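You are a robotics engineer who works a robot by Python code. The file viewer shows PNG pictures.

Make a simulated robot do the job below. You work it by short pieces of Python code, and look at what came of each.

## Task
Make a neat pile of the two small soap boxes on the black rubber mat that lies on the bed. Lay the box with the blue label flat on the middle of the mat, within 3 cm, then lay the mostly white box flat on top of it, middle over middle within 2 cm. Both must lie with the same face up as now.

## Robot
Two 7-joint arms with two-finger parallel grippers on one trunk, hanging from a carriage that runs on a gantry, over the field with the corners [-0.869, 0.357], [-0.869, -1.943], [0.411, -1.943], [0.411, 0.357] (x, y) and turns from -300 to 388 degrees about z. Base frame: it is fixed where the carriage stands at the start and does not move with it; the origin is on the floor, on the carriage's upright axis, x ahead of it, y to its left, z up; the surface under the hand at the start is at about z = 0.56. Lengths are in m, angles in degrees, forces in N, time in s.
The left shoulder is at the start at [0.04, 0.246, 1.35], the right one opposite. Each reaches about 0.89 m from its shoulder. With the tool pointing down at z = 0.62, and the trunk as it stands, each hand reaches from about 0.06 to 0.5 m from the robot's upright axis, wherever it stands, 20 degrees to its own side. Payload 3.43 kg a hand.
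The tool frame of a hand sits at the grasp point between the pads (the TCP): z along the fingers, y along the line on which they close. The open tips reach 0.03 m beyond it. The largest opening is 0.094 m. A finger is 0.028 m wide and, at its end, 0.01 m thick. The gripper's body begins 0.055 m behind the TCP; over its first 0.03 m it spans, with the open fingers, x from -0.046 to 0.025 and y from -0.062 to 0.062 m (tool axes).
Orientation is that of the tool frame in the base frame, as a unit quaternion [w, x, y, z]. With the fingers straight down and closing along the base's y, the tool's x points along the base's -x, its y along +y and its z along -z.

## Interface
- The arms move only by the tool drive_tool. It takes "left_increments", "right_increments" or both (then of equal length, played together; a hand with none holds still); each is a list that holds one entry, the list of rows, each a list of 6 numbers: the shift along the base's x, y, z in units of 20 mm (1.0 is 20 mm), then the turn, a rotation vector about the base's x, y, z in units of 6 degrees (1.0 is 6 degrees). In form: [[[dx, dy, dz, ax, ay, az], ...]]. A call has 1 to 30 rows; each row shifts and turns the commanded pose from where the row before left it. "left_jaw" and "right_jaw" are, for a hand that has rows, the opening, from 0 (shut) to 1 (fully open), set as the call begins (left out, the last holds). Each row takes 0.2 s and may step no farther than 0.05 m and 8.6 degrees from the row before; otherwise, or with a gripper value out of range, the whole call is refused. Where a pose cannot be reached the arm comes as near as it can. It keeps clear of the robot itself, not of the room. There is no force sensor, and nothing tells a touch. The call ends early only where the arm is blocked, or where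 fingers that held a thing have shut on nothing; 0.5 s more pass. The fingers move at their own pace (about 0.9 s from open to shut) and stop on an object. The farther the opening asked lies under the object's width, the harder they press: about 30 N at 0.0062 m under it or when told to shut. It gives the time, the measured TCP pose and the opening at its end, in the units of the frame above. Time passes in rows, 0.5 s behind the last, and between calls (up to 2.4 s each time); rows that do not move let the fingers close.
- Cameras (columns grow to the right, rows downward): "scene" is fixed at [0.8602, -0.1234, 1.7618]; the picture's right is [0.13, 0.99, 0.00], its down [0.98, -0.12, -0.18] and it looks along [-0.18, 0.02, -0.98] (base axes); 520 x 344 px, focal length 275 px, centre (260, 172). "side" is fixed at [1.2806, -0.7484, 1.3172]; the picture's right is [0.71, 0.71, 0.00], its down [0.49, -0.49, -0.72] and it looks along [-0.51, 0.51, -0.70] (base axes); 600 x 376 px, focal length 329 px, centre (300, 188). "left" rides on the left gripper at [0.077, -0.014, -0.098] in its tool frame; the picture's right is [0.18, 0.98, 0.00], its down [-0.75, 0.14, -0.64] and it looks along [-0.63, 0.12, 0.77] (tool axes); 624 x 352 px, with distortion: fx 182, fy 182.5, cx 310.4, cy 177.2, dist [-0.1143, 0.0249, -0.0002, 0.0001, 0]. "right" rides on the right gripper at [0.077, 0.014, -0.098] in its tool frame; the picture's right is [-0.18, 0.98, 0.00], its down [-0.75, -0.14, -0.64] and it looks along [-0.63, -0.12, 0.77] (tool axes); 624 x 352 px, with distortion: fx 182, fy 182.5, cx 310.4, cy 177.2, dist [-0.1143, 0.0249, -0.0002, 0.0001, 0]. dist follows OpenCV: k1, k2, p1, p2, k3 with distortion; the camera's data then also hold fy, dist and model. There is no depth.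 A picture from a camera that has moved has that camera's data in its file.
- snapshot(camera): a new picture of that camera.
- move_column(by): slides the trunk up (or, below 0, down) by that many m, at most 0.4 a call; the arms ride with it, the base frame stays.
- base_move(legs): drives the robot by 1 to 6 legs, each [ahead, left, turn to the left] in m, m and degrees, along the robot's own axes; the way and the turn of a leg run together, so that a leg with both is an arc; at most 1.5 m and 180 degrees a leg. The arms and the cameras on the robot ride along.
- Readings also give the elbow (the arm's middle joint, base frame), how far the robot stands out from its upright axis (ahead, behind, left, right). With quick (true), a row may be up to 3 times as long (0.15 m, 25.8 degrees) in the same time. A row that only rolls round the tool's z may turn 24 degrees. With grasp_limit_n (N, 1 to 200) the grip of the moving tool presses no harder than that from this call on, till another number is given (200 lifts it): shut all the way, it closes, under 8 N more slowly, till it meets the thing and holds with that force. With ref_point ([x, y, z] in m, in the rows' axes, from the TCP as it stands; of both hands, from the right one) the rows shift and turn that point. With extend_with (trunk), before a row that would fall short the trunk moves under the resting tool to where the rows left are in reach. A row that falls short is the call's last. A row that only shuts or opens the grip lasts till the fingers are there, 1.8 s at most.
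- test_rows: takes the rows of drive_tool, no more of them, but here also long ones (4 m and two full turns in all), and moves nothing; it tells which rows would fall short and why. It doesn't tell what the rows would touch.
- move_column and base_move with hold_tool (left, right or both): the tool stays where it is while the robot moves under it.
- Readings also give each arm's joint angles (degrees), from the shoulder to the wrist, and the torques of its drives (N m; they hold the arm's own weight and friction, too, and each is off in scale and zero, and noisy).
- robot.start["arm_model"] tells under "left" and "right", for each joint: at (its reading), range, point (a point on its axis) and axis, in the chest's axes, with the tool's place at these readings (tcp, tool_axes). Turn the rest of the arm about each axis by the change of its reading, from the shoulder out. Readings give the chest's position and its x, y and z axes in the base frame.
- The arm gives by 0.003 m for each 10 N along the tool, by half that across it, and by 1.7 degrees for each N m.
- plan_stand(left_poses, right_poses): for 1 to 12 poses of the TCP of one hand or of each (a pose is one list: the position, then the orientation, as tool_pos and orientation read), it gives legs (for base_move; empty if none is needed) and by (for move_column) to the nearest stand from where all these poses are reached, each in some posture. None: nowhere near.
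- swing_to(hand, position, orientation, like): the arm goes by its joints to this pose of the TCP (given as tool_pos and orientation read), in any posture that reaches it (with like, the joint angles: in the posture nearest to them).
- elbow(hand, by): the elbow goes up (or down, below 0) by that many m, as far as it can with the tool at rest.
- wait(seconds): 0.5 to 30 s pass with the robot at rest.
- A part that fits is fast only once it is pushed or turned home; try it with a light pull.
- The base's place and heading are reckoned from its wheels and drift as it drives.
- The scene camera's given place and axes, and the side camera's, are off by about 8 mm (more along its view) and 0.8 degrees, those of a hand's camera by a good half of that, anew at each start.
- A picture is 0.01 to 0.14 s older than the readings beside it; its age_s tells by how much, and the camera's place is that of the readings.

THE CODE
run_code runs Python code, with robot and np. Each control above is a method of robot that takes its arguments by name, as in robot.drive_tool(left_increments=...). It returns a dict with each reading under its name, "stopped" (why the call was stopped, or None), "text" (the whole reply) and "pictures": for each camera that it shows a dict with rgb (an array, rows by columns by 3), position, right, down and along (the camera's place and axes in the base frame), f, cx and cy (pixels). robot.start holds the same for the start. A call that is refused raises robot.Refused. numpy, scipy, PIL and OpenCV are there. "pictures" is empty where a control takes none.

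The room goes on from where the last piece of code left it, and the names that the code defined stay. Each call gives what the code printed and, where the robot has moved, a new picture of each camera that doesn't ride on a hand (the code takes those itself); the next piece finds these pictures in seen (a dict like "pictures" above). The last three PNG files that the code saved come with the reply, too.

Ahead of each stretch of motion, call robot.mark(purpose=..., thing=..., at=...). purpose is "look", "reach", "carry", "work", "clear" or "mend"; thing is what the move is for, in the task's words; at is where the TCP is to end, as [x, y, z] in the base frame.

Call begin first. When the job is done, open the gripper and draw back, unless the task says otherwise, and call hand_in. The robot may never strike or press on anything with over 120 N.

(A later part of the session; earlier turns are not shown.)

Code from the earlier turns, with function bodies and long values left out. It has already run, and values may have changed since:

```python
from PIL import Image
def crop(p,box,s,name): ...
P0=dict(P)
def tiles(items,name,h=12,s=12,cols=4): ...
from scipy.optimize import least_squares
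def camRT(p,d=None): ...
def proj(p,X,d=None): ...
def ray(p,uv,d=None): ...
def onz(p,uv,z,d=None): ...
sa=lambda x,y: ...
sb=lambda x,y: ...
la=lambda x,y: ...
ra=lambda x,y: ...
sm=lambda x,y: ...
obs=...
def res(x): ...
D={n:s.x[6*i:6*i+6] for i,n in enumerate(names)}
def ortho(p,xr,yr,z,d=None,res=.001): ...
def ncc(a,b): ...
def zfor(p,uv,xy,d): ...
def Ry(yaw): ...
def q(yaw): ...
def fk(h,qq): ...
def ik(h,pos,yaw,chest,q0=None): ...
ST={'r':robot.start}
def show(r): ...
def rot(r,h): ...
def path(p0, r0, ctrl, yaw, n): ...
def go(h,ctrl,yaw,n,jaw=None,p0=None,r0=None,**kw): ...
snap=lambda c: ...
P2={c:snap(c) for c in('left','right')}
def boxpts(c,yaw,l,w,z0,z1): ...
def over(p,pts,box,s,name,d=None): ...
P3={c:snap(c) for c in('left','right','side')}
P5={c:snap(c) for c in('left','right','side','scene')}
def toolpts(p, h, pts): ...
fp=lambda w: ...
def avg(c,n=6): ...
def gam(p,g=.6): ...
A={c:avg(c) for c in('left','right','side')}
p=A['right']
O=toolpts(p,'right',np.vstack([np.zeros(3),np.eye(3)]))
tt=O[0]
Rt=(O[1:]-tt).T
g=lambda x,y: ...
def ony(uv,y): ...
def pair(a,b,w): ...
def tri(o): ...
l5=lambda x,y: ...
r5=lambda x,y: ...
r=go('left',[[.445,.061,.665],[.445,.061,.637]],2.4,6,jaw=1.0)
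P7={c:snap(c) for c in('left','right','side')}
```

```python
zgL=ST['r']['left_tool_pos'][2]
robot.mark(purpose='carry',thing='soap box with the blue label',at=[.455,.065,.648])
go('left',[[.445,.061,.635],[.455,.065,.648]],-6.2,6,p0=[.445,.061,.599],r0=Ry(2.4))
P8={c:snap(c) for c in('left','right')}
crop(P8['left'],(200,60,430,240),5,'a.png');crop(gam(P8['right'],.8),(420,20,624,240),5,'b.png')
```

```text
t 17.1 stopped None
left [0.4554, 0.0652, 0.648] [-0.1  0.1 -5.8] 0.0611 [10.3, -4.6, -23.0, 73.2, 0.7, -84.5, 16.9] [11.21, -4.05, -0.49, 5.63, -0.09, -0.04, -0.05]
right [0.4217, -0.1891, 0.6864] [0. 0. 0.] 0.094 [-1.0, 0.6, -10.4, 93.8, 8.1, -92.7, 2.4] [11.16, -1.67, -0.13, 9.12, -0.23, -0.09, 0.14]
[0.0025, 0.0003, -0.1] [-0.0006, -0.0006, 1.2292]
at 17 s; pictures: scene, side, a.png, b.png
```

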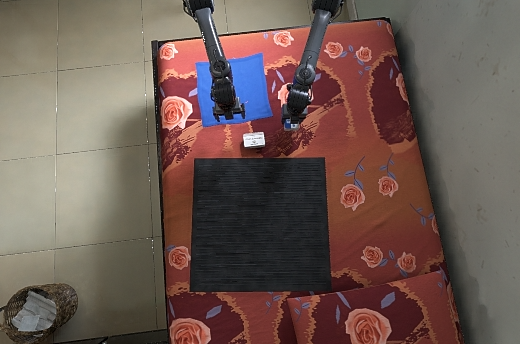

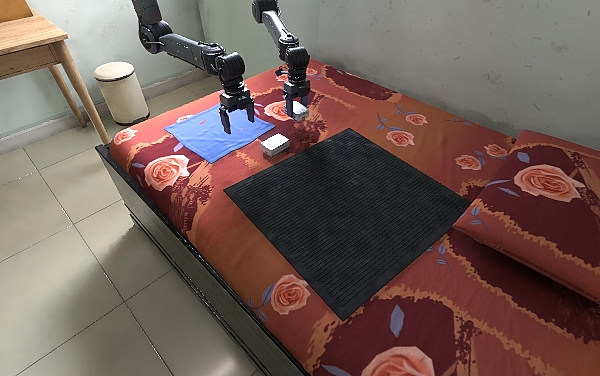

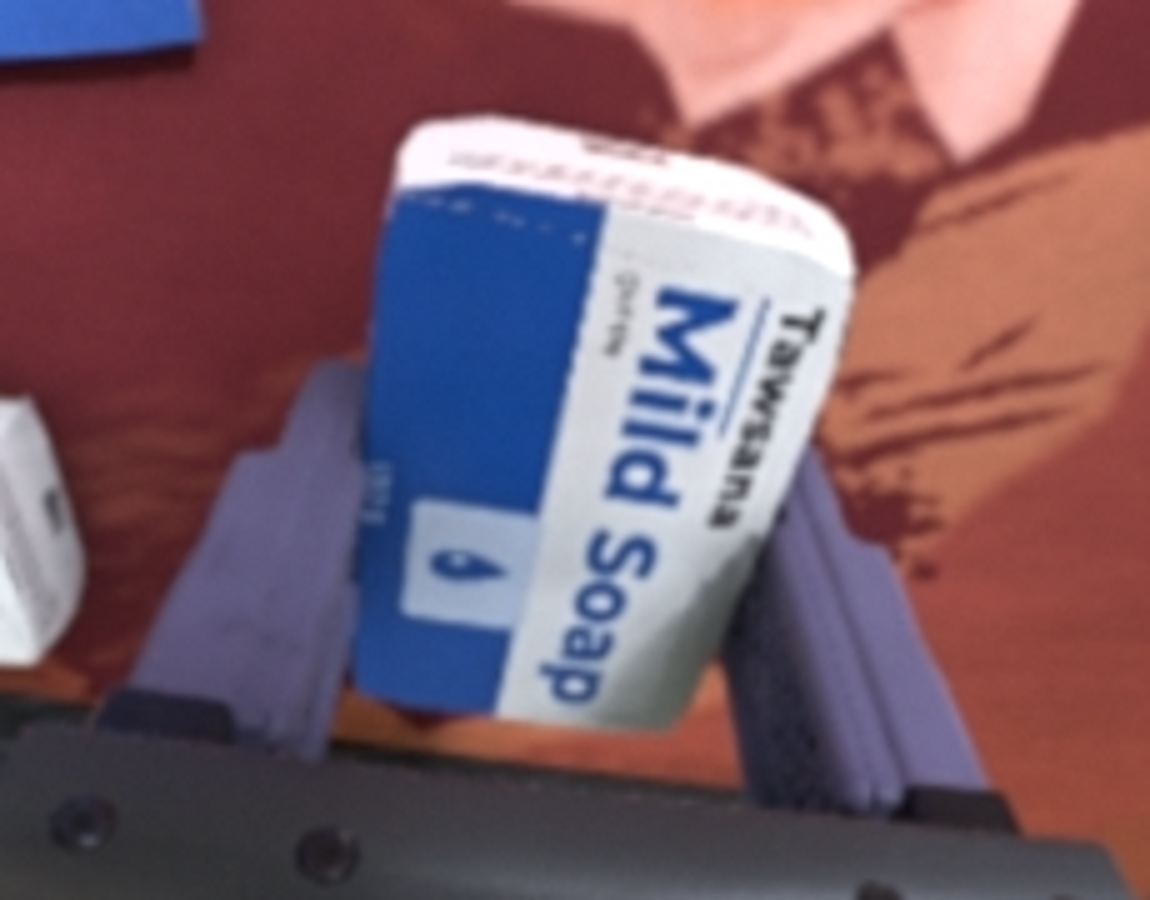

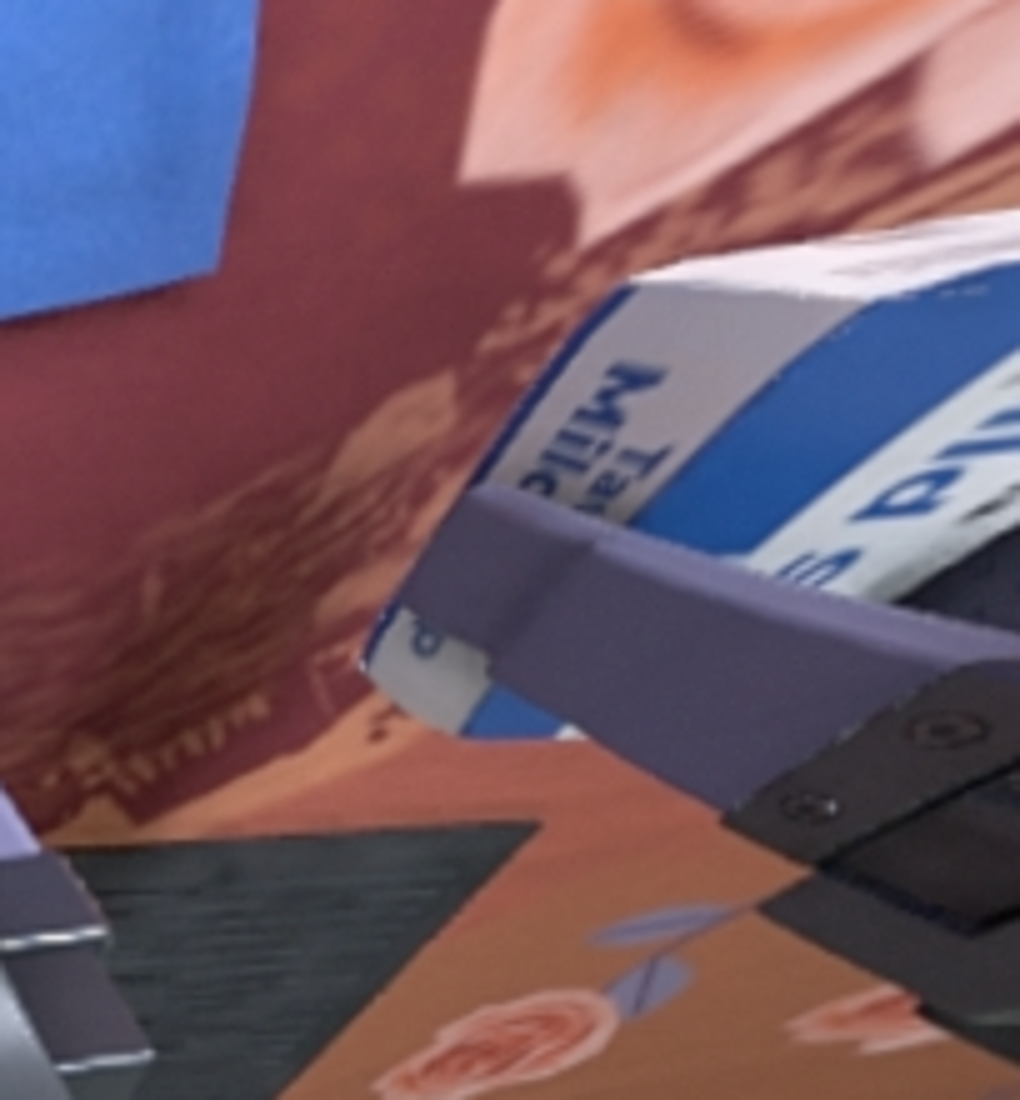

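```python
robot.mark(purpose='reach',thing='mostly white soap box',at=[.514,-.104,.599])
go('right',[[.514,-.104,.69],[.514,-.104,.648]],89.6,16,test=True)
go('right',[[.514,-.104,.69],[.514,-.104,.648]],89.6,16)
P9={c:snap(c) for c in('left','right')}
over(P9['right'],boxpts((.5144,-.1038),89.6,.091,.059,.556,.589),(180,30,460,230),5,'a.png',D['right'])
over(P9['left'],boxpts((.5144,-.1038),89.6,.091,.059,.556,.589),(60,70,260,230),6,'b.png',D['left'])
```

```text
every row is in reach
t 20.6 stopped None
left [0.4553, 0.0653, 0.6478] [-0.1  0.2 -5.7] 0.0611 [10.3, -4.6, -23.0, 73.1, 0.7, -84.4, 16.9] [11.48, -4.12, -0.32, 5.77, -0.03, -0.06, 0.0]
right [0.5137, -0.104, 0.6477] [-0.1  0.1 89.7] 0.094 [21.8, -1.4, -17.0, 59.8, -28.4, -79.9, -45.2] [18.58, -3.58, 0.6, 8.52, -0.27, -0.03, 0.12]
[0.0025, 0.0003, -0.1] [-0.0007, -0.0006, 1.2292]
at 21 s; pictures: scene, side, a.png, b.png
```

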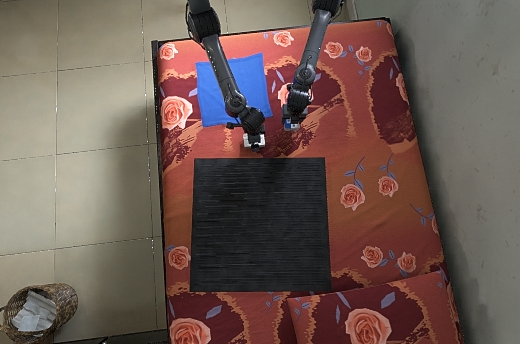

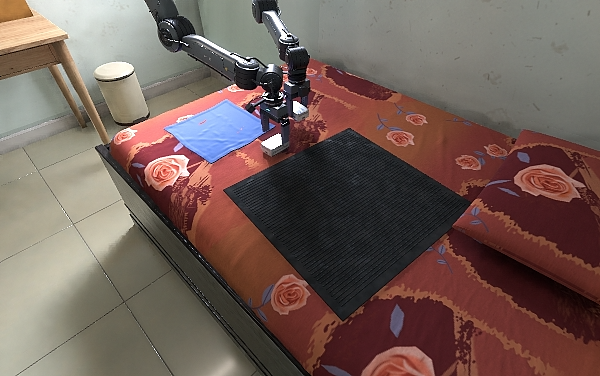

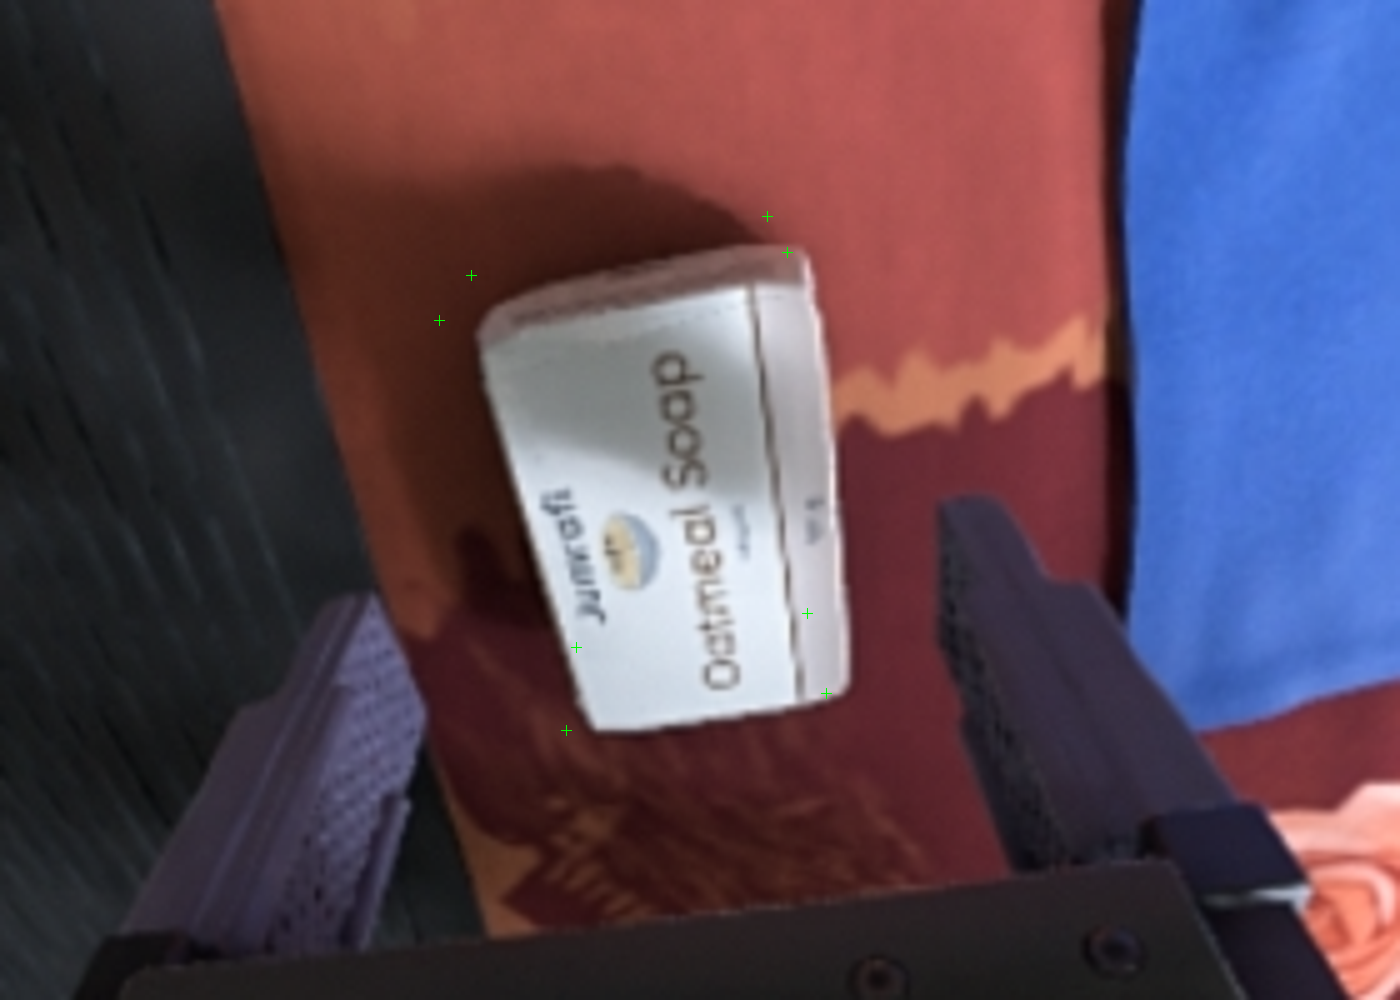

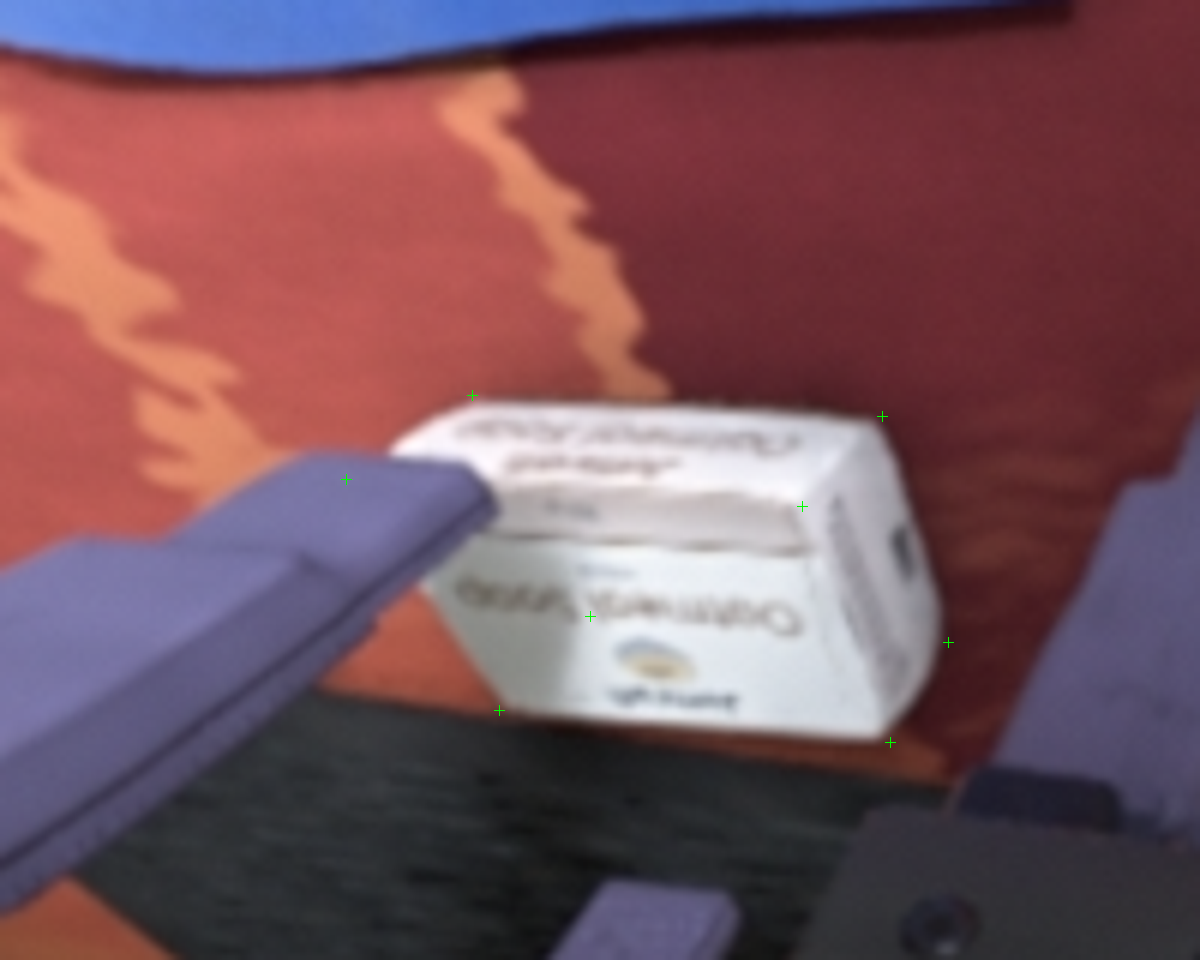

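```python
r9=lambda x,y:(180+x/5,30+y/5);l9=lambda x,y:(60+x/6,70+y/6)
P10={c:snap(c) for c in('left','right')}
print(toolpts(P9['right'],'right',[[0,0,0]]),toolpts(P10['right'],'right',[[0,0,0]]),toolpts(P9['left'],'left',[[0,0,0]]))
o=[(P9['right'],r9(632,551),D['right']),(P9['left'],l9(655,659),D['left']),(A['left'],(543/3,483/3),D['left']),(P0['left'],obs['wlogo']['left'],D['left']),(P0['right'],obs['wlogo']['right'],D['right']),(P0['scene'],obs['wlogo']['scene'],D['scene'])]
print(tri(o),tri(o[:2]),tri([o[0],o[4]]))
print(tri([(a,b,None) for a,b,_ in o[:5]]))
for d in (D['right'],None):
  for z in(.586,.589):
    Q=np.array([onz(P9['right'],r9(*u),z,d) for u in((478,345),(808,275),(852,697),(593,735))]);E=np.roll(Q,-1,0)-Q
    print(Q.mean(0),np.linalg.norm(E,axis=1),np.degrees(np.arctan2(E[:,1],E[:,0])))
over(P10['right'],boxpts((.5144,-.1038),89.6,.091,.059,.556,.589),(180,30,460,230),5,'a.png',D['right'])
```

```text
[[ 0.5134 -0.1043  0.6486]] [[ 0.5134 -0.1043  0.6486]] [[0.4539 0.0644 0.6465]]
(array([ 0.523 , -0.1032,  0.5912]), [np.float64(3.7), np.float64(1.3), np.float64(1.1), np.float64(0.0), np.float64(0.8), np.float64(0.5)]) (array([ 0.5209, -0.1008,  0.5918]), [np.float64(1.2), np.float64(1.0)]) (array([ 0.5186, -0.1063,  0.6   ]), [np.float64(0.6), np.float64(0.3)])
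(array([ 0.5226, -0.1008,  0.5913]), [np.float64(4.3), np.float64(1.5), np.float64(0.8), np.float64(0.4), np.float64(2.1)])
[ 0.5097 -0.0986  0.586 ] [0.0578 0.0907 0.0599 0.0899] [-179.1539   91.2785    0.1093  -90.1146]
[ 0.5095 -0.1002  0.589 ] [0.0567 0.089  0.0588 0.0883] [-179.1539   91.2785    0.1093  -90.1146]
[ 0.5085 -0.0969  0.586 ] [0.057  0.0897 0.0592 0.0889] [-179.3822   91.1087   -0.2421  -90.2982]
[ 0.5083 -0.0984  0.589 ] [0.056  0.0881 0.0581 0.0872] [-179.3822   91.1087   -0.2421  -90.2982]
at 21 s; pictures: a.png
```

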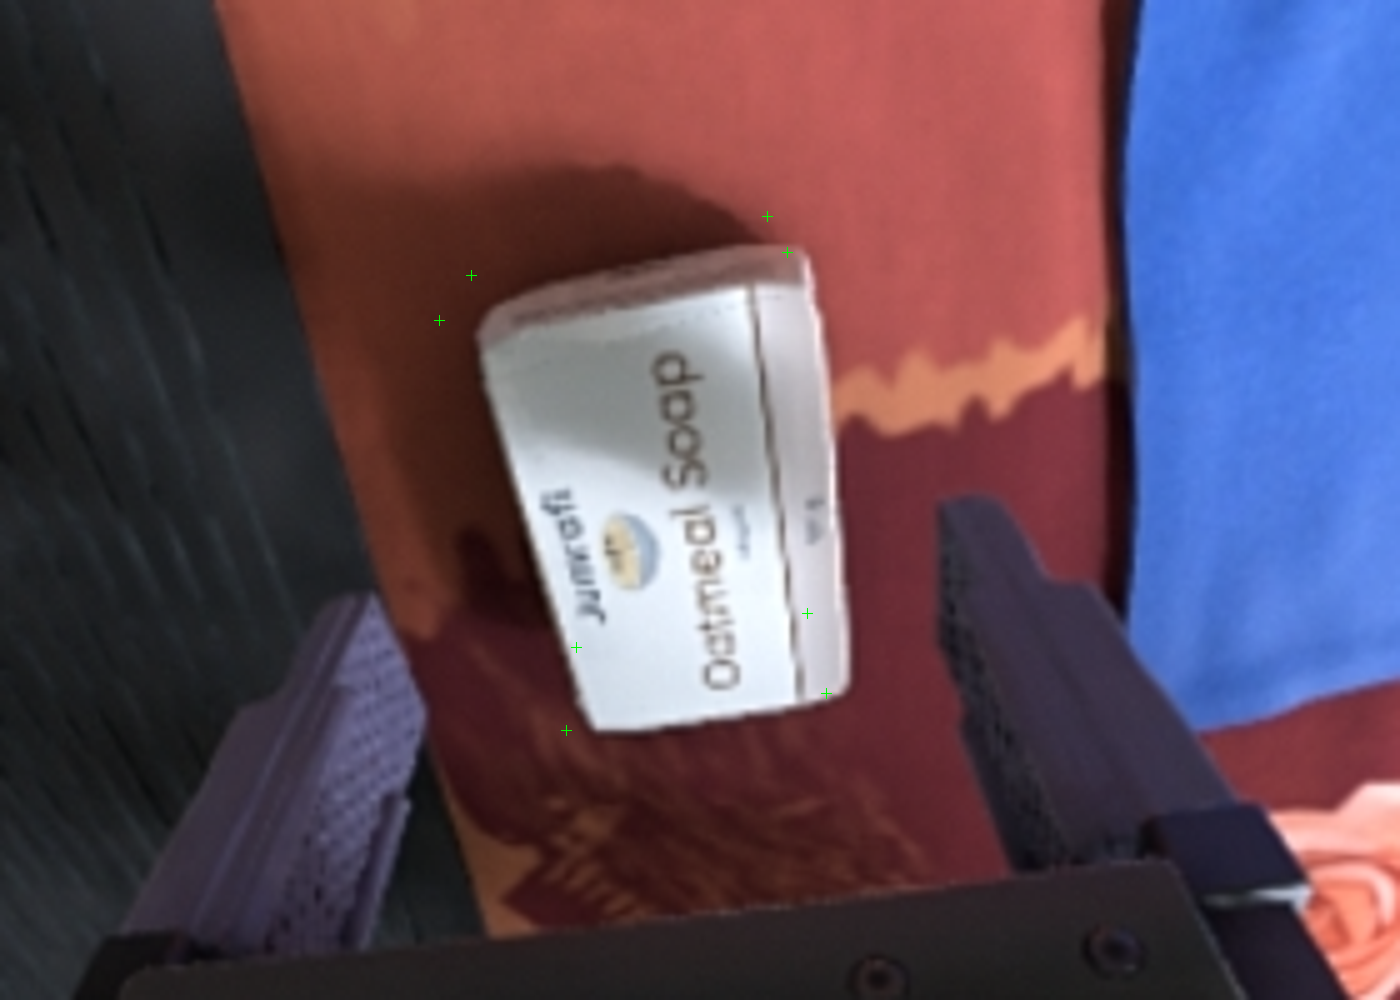

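```python
robot.mark(purpose='reach',thing='mostly white soap box',at=[.511,-.103,.5995])
go('right',[[.511,-.103,.63],[.511,-.103,.5995]],90.2,5,p0=[.514,-.104,.648],r0=Ry(89.6))
show(robot.drive_tool(right_increments=[[[0]*6]],right_jaw=0,grasp_limit_n=20))
P11={c:snap(c) for c in('left','right')}
crop(P11['right'],(200,60,430,240),5,'a.png');crop(P11['left'],(20,70,260,250),5,'b.png')
```

```text
t 22.0 stopped None
left [0.4554, 0.0653, 0.6478] [-0.1  0.2 -5.7] 0.0611 [10.3, -4.6, -23.0, 73.1, 0.7, -84.4, 16.9] [11.25, -4.59, -0.52, 5.74, -0.08, -0.08, -0.02]
right [0.5119, -0.105, 0.6012] [-0.   0.1 90.3] 0.094 [25.4, -1.2, -22.1, 47.2, -24.1, -69.6, -46.8] [18.14, -3.52, 1.21, 8.51, -0.31, -0.17, 0.18]
[0.0025, 0.0003, -0.1] [-0.0006, -0.0006, 1.2292]
t 24.0 stopped None
left [0.4554, 0.0653, 0.6478] [-0.1  0.2 -5.7] 0.0611 [10.3, -4.6, -23.0, 73.1, 0.7, -84.4, 16.9] [11.41, -4.0, -0.83, 5.69, -0.02, -0.08, -0.02]
right [0.5114, -0.105, 0.601] [-0.   0.1 90.3] 0.0608 [25.3, -1.1, -22.1, 47.3, -24.1, -69.7, -46.8] [18.27, -3.83, 0.95, 8.46, -0.23, -0.07, 0.14]
[0.0025, 0.0003, -0.1] [-0.0006, -0.0006, 1.2292]
at 24 s; pictures: scene, side, a.png, b.png
```

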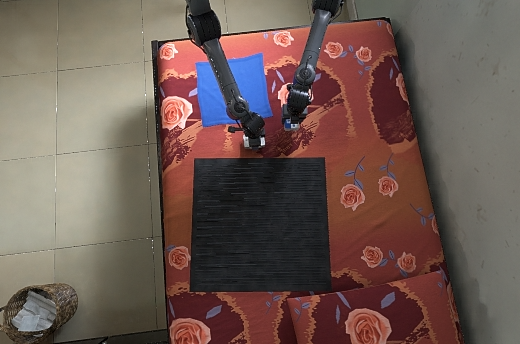

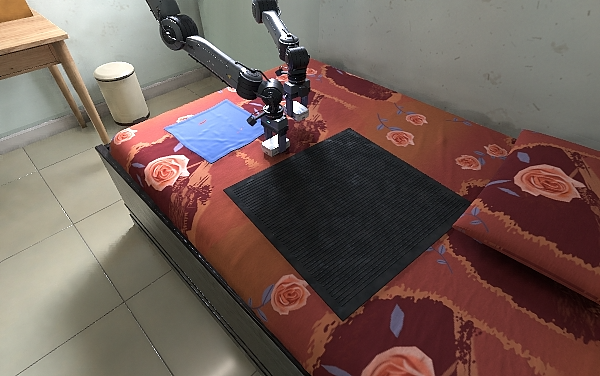

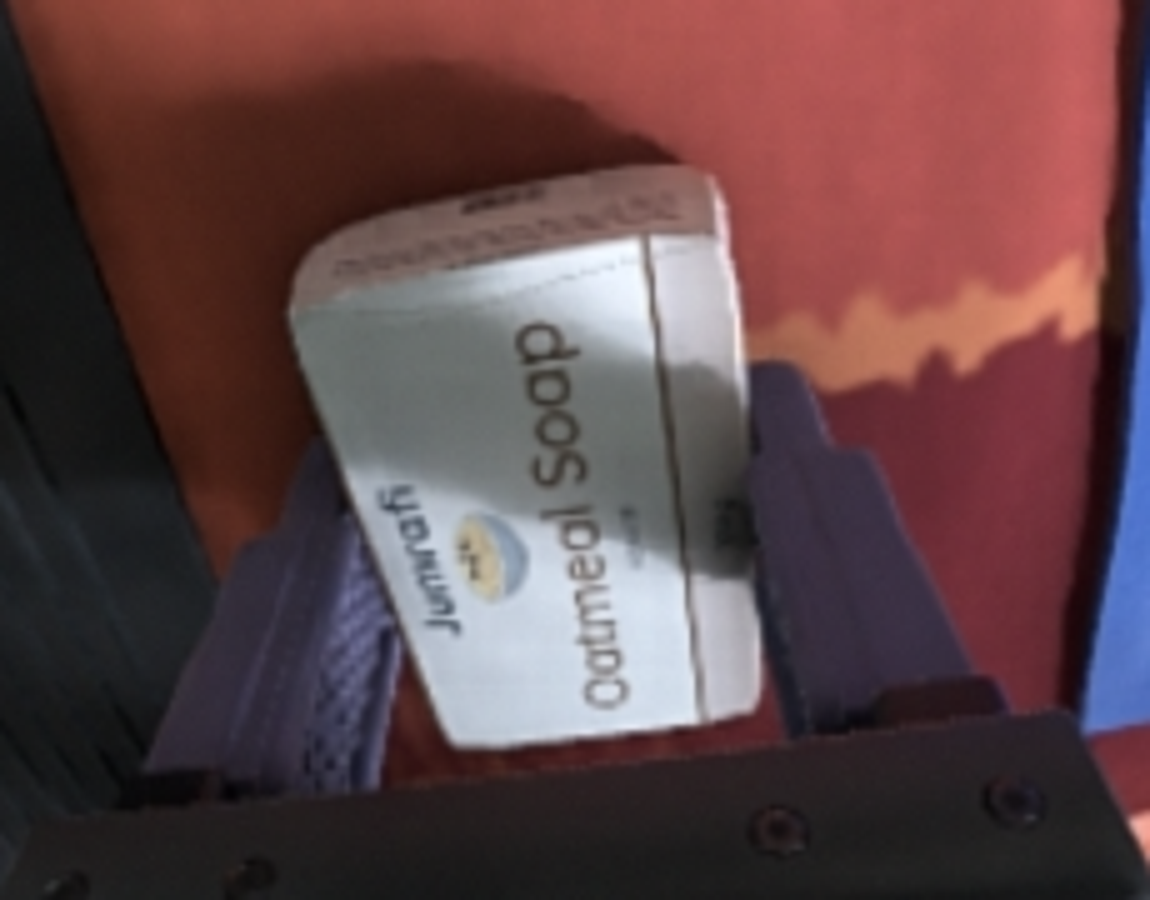

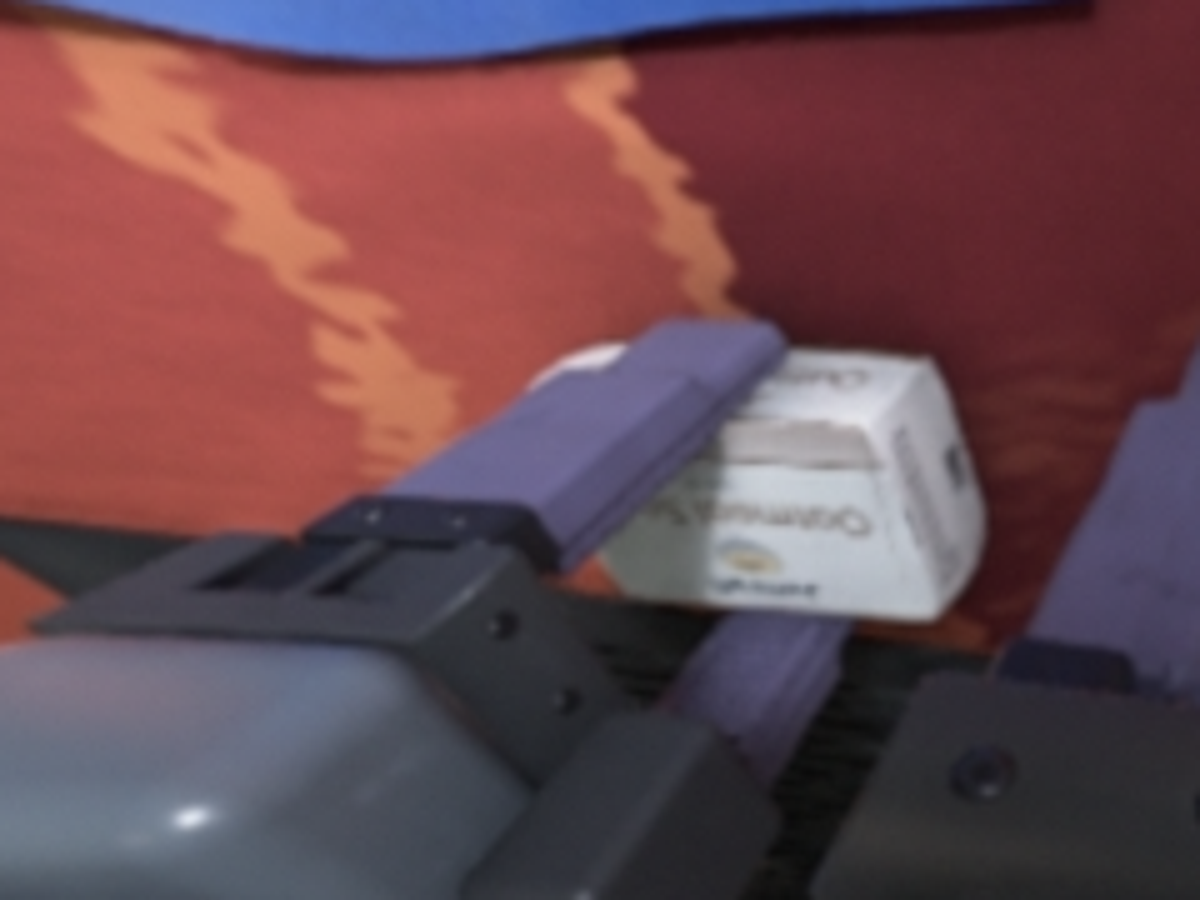

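```python
zgR=ST['r']['right_tool_pos'][2]
robot.mark(purpose='carry',thing='mostly white soap box',at=[.475,-.165,.665])
kw=dict(p0=[.511,-.103,.5995],r0=Ry(90.2))
go('right',[[.511,-.103,.665],[.475,-.165,.665]],-6.2,17,test=True,**kw)
go('right',[[.511,-.103,.665],[.475,-.165,.665]],-6.2,17,**kw)
P12={c:snap(c) for c in('left','right','scene','side')}
crop(P12['right'],(200,60,430,240),5,'a.png');crop(P12['left'],(200,60,430,240),5,'b.png')
c=np.array([.4,-.14,1.23])
print(ik('left',[.87,-.118,.60],-6.2,c,ST['r']['left_joint angles']),ik('right',[.87,-.118,.63],-6.2,c,ST['r']['right_joint angles']))
```

```text
every row is in reach
t 27.7 stopped None
left [0.4554, 0.0653, 0.6478] [-0.1  0.2 -5.7] 0.0611 [10.3, -4.6, -23.0, 73.1, 0.7, -84.4, 16.9] [11.35, -4.05, -0.5, 5.62, 0.0, -0.08, 0.01]
right [0.4754, -0.1649, 0.6637] [ 0.  -0.1 -6.4] 0.0608 [9.0, -2.6, -12.5, 78.2, 15.2, -87.4, 3.9] [14.53, -2.95, -0.02, 9.79, -0.24, -0.12, 0.08]
[0.0025, 0.0003, -0.1] [-0.0007, -0.0006, 1.2292]
(array([ 18., -10., -26.,  53.,   2., -73.,  19.]), np.float64(0.0)) (array([ 19., -16., -27.,  52.,  21., -76.,  17.]), np.float64(0.0))
at 28 s; pictures: scene, side, a.png, b.png
```

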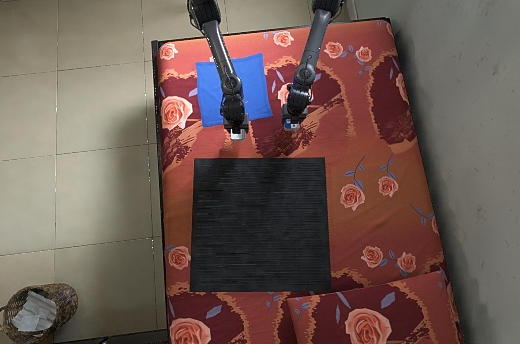

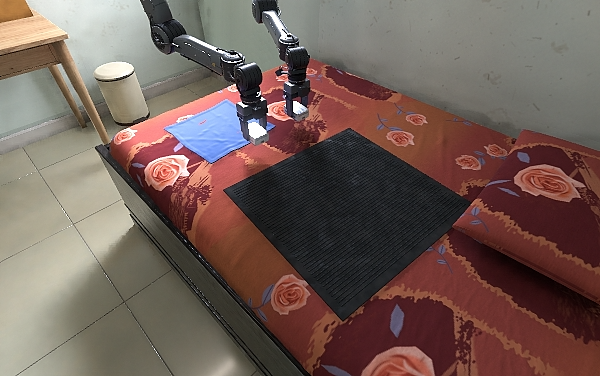

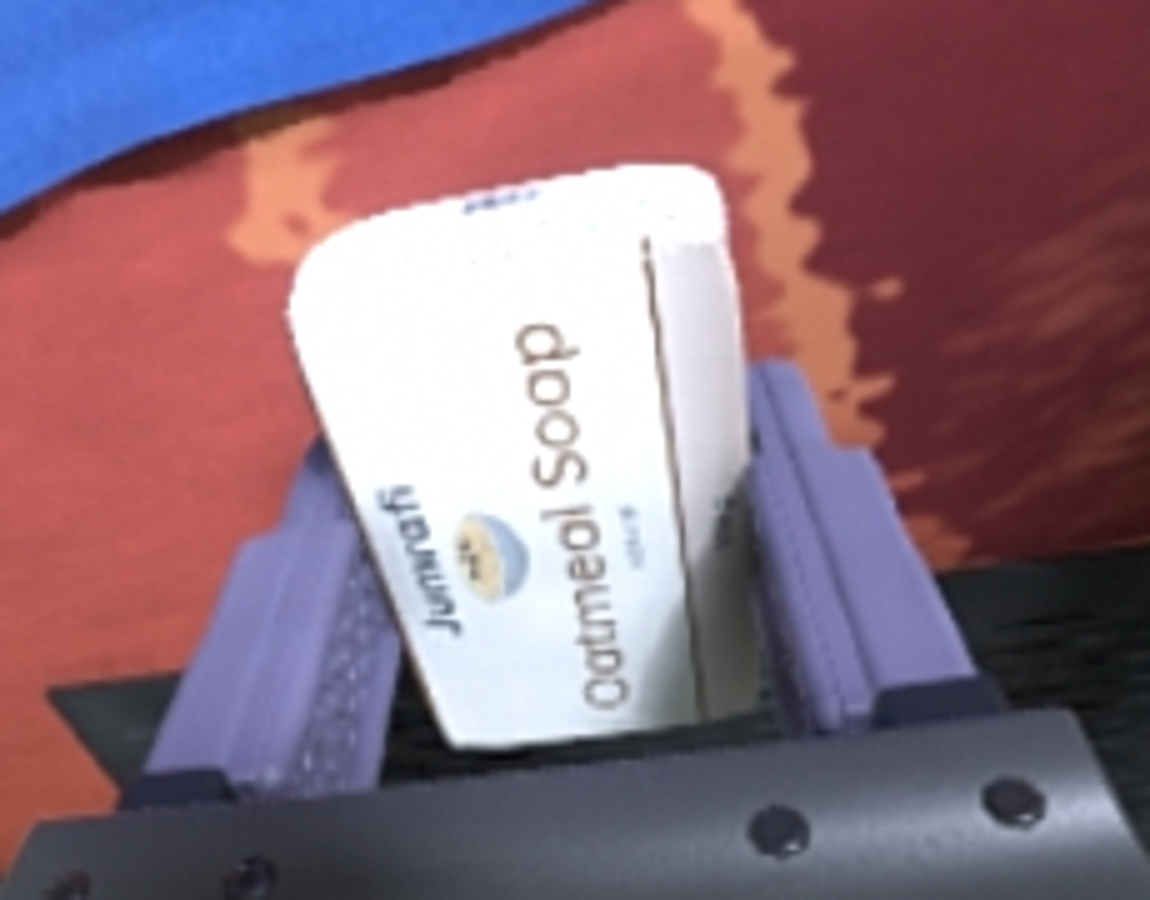

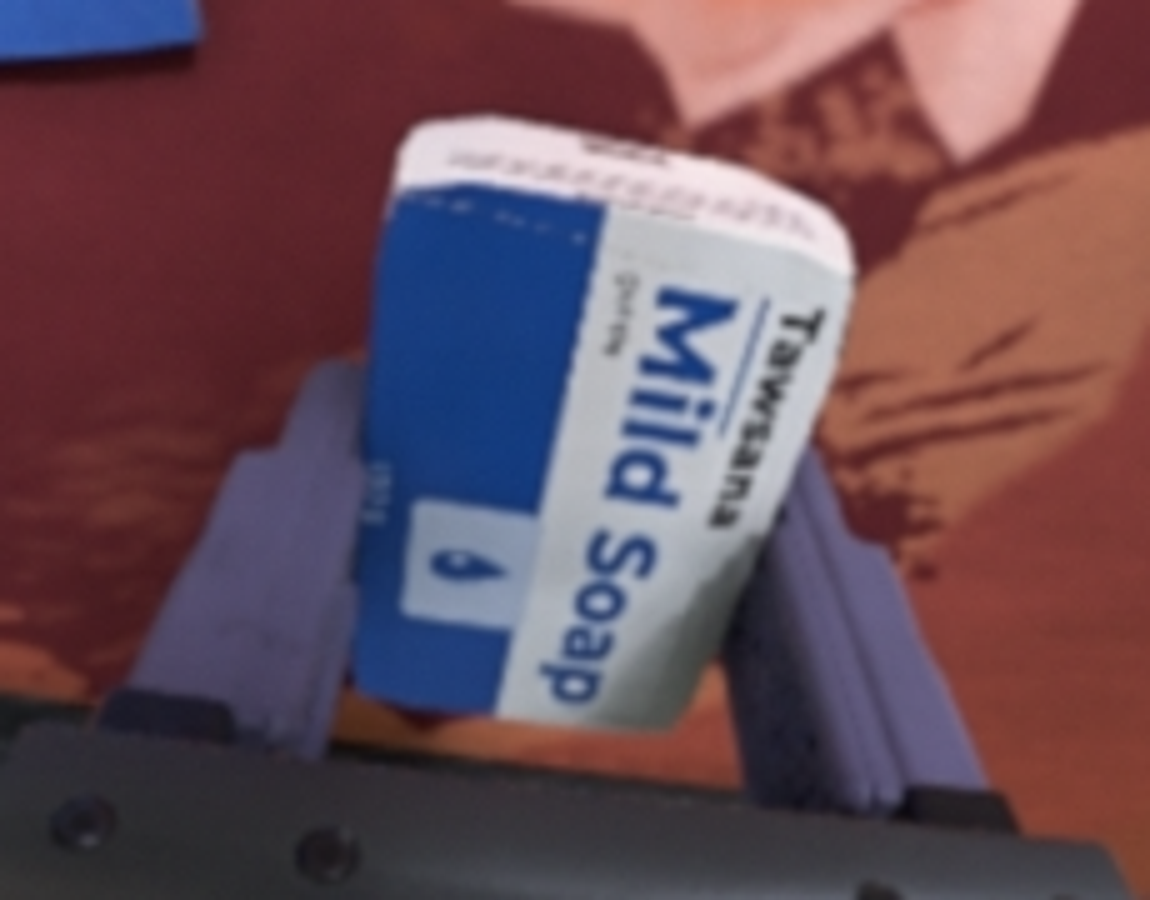

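```python
robot.mark(purpose='carry',thing='soap box with the blue label',at=[.87,-.118,.603])
show(robot.base_move(legs=[[.395,-.135,0]]))
P13={c:snap(c) for c in('left','right','scene','side')}
Image.fromarray(np.vstack([P13['left']['rgb'],P13['right']['rgb']])).resize((1248,1408),Image.BICUBIC).save('a.png')
def held(r):
    o=[]
    for h,zg in(('left',zgL),('right',zgR)):
        t=r[h+'_tool_pos'];o.append(boxpts(t,-6.2,.09,.06,t[2]-zg+.556,t[2]-zg+.589))
    return np.vstack(o)
over(P13['side'],np.vstack([held(ST['r']),[[.8704,-.1183,.559]]]),(270,130,400,240),9,'b.png',D['side'])
over(P13['scene'],np.vstack([held(ST['r']),[[.8704,-.1183,.559]]]),(190,170,300,260),10,'c.png',D['scene'])
```

```text
t 30.9 stopped None
left [0.8517, -0.0727, 0.6471] [-0.1  0.2 -6. ] 0.0611 [10.3, -4.6, -23.0, 73.1, 0.7, -84.4, 16.9] [10.91, -4.34, -0.78, 5.95, -0.03, 0.01, 0.01]
right [0.8724, -0.3034, 0.6633] [ 0.  -0.1 -6.5] 0.0608 [8.9, -2.6, -12.5, 78.3, 15.2, -87.4, 3.9] [14.71, -3.44, -0.34, 9.6, -0.2, 0.0, 0.13]
[0.3971, -0.1365, -0.3] [0.3982, -0.1366, 1.2297]
at 31 s; pictures: scene, side, a.png, b.png, c.png
```

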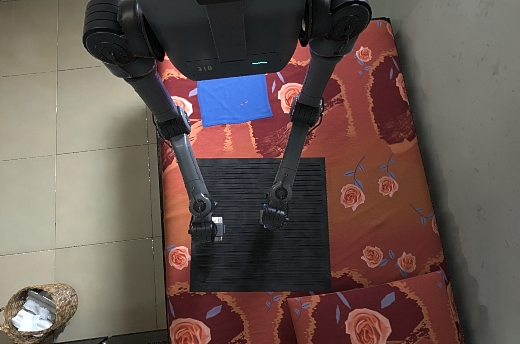

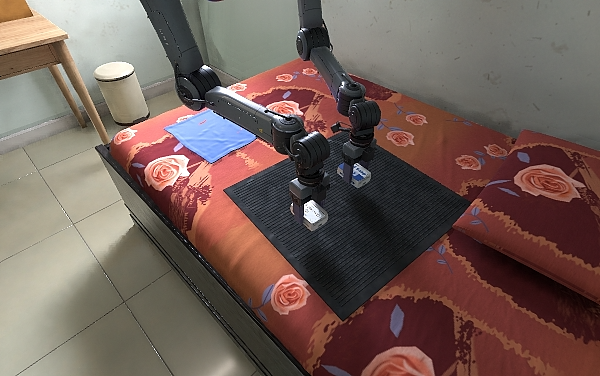

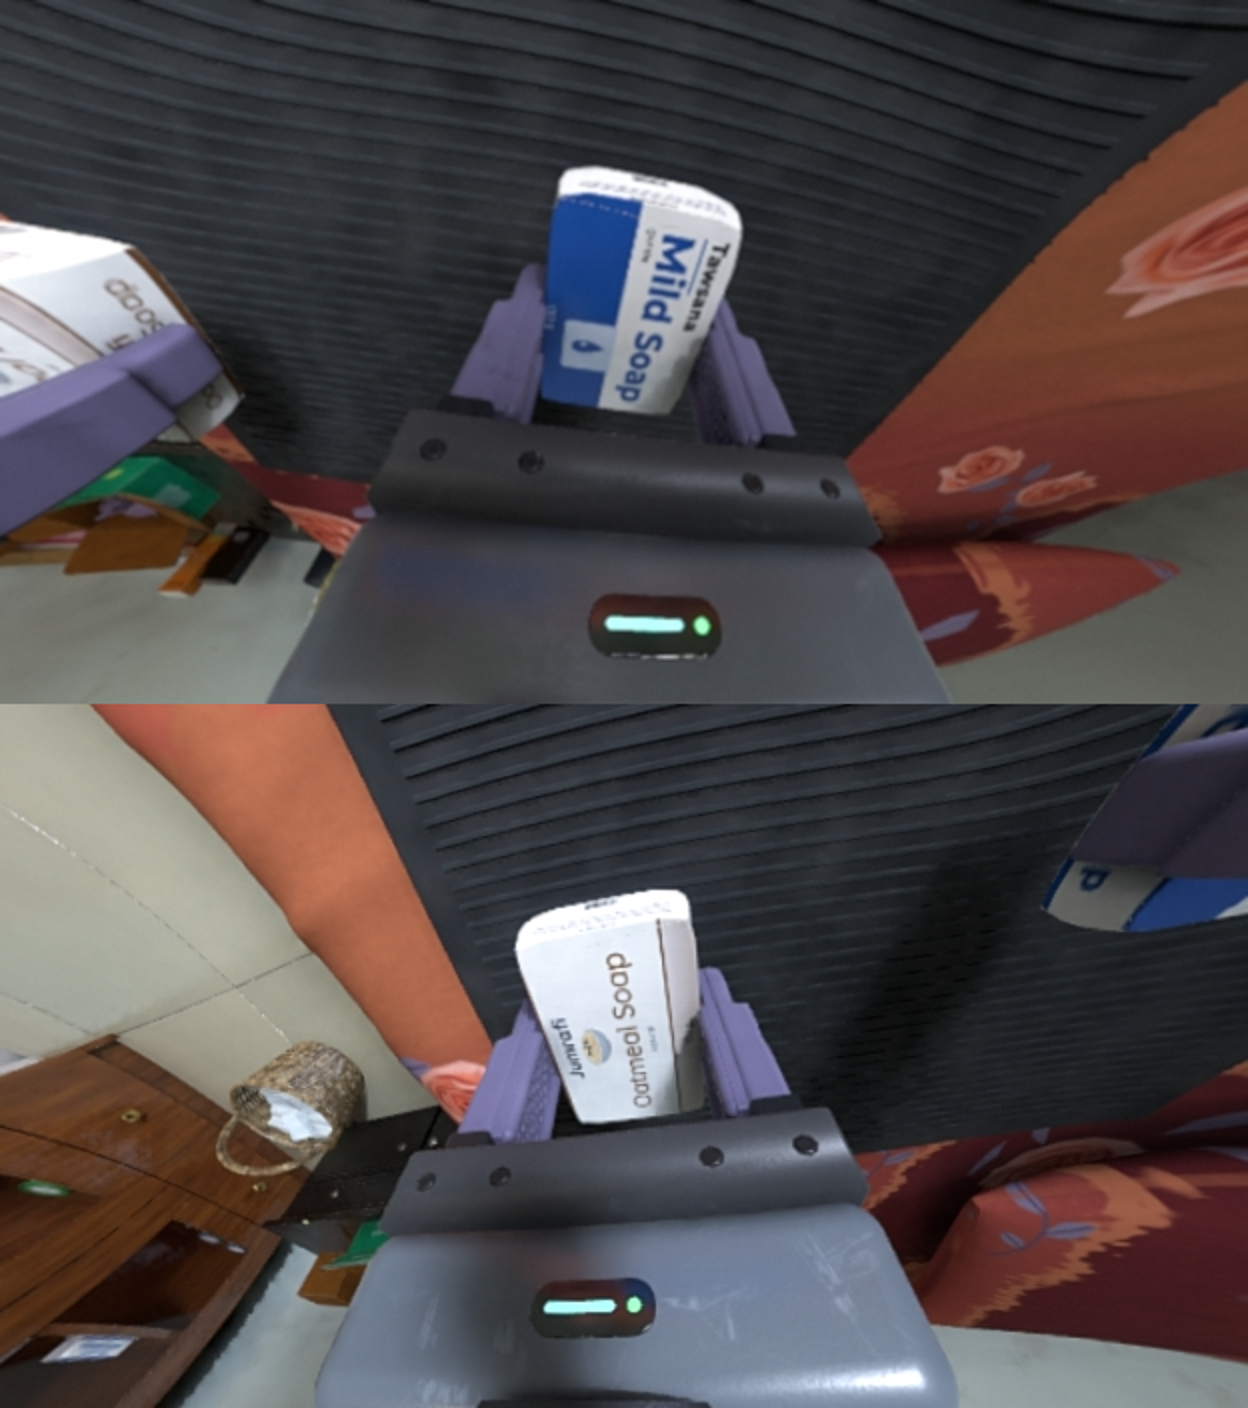

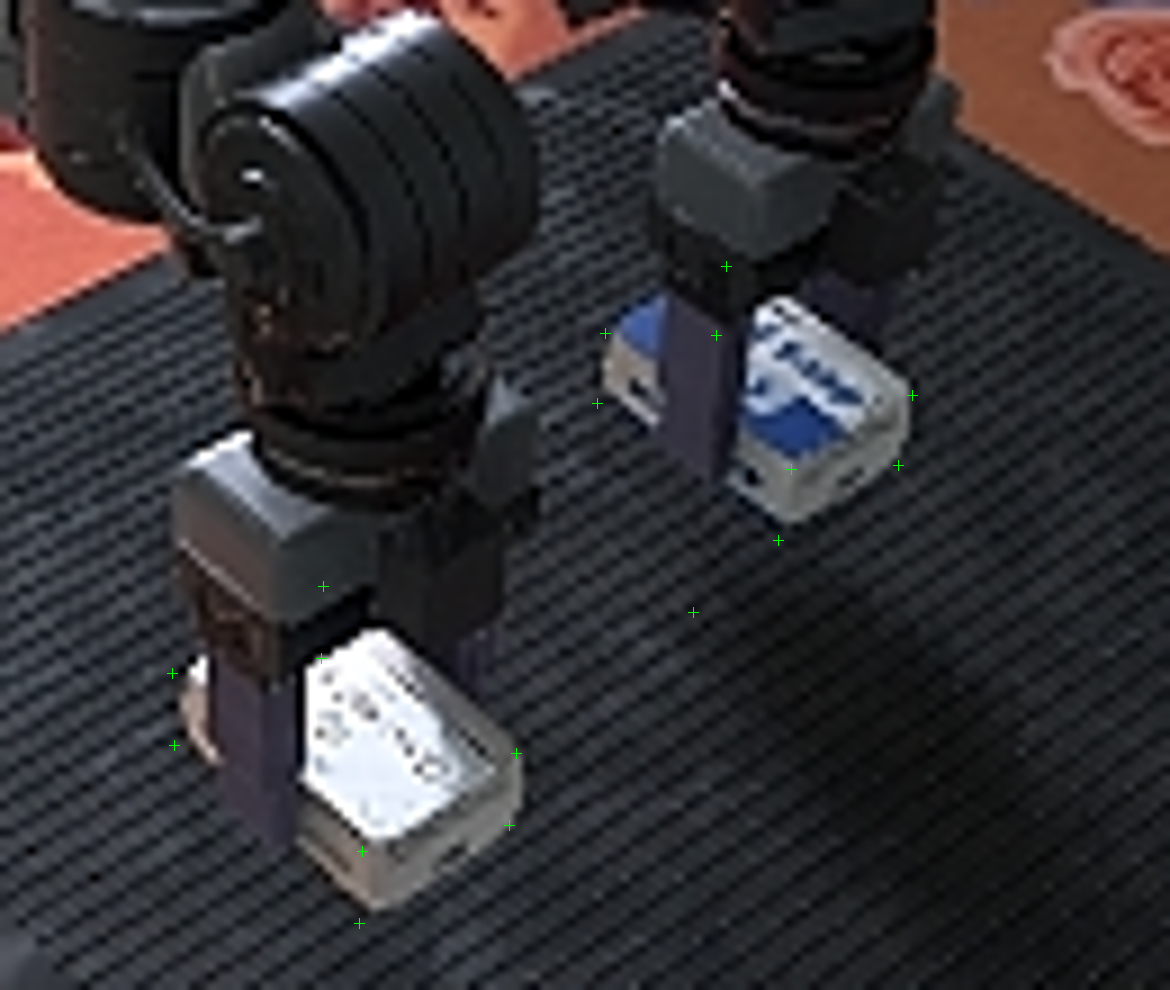

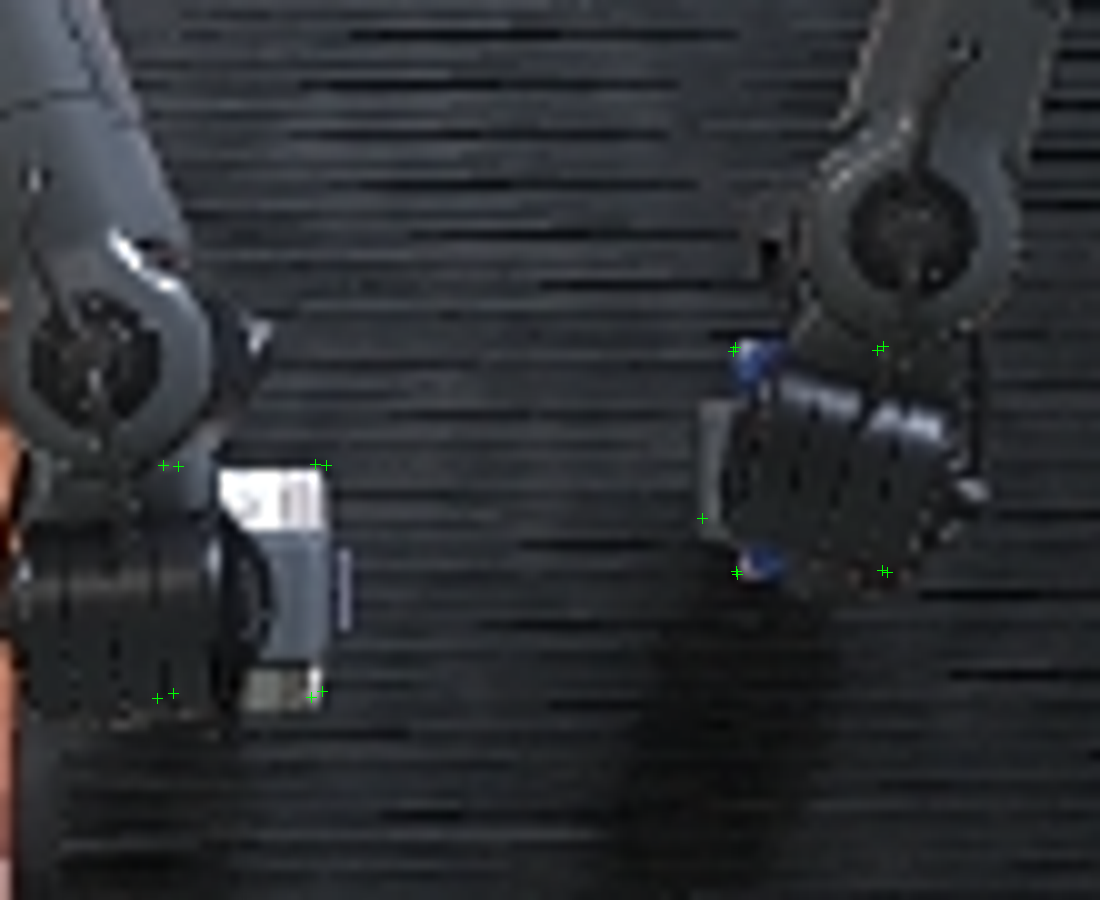

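```python
robot.mark(purpose='carry',thing='soap box with the blue label',at=[.871,-.119,.603])
go('left',[[.871,-.119,.648],[.871,-.119,.635],[.871,-.119,.603]],-6.2,8,test=True)
go('left',[[.871,-.119,.648],[.871,-.119,.635],[.871,-.119,.603]],-6.2,8)
P14={c:snap(c) for c in('left','right','scene','side')}
crop(gam(P14['left'],.8),(200,60,430,240),5,'a.png');crop(gam(P14['right'],.7),(420,0,624,160),6,'b.png');crop(gam(P14['side'],.8),(300,140,400,220),10,'c.png')
```

```text
every row is in reach
t 32.8 stopped None
left [0.8735, -0.1187, 0.6063] [-0.1  0.2 -6. ] 0.0611 [19.0, -10.3, -25.3, 52.4, 2.3, -73.8, 19.2] [11.31, -4.41, -0.16, 3.76, -0.06, 0.54, 0.0]
right [0.8726, -0.303, 0.6632] [ 0.  -0.1 -6.5] 0.0608 [8.9, -2.6, -12.5, 78.2, 15.2, -87.4, 3.9] [15.34, -3.68, -0.29, 9.16, -0.24, 0.0, 0.16]
[0.3971, -0.1365, -0.3] [0.3983, -0.1363, 1.2299]
at 33 s; pictures: scene, side, a.png, b.png, c.png
```

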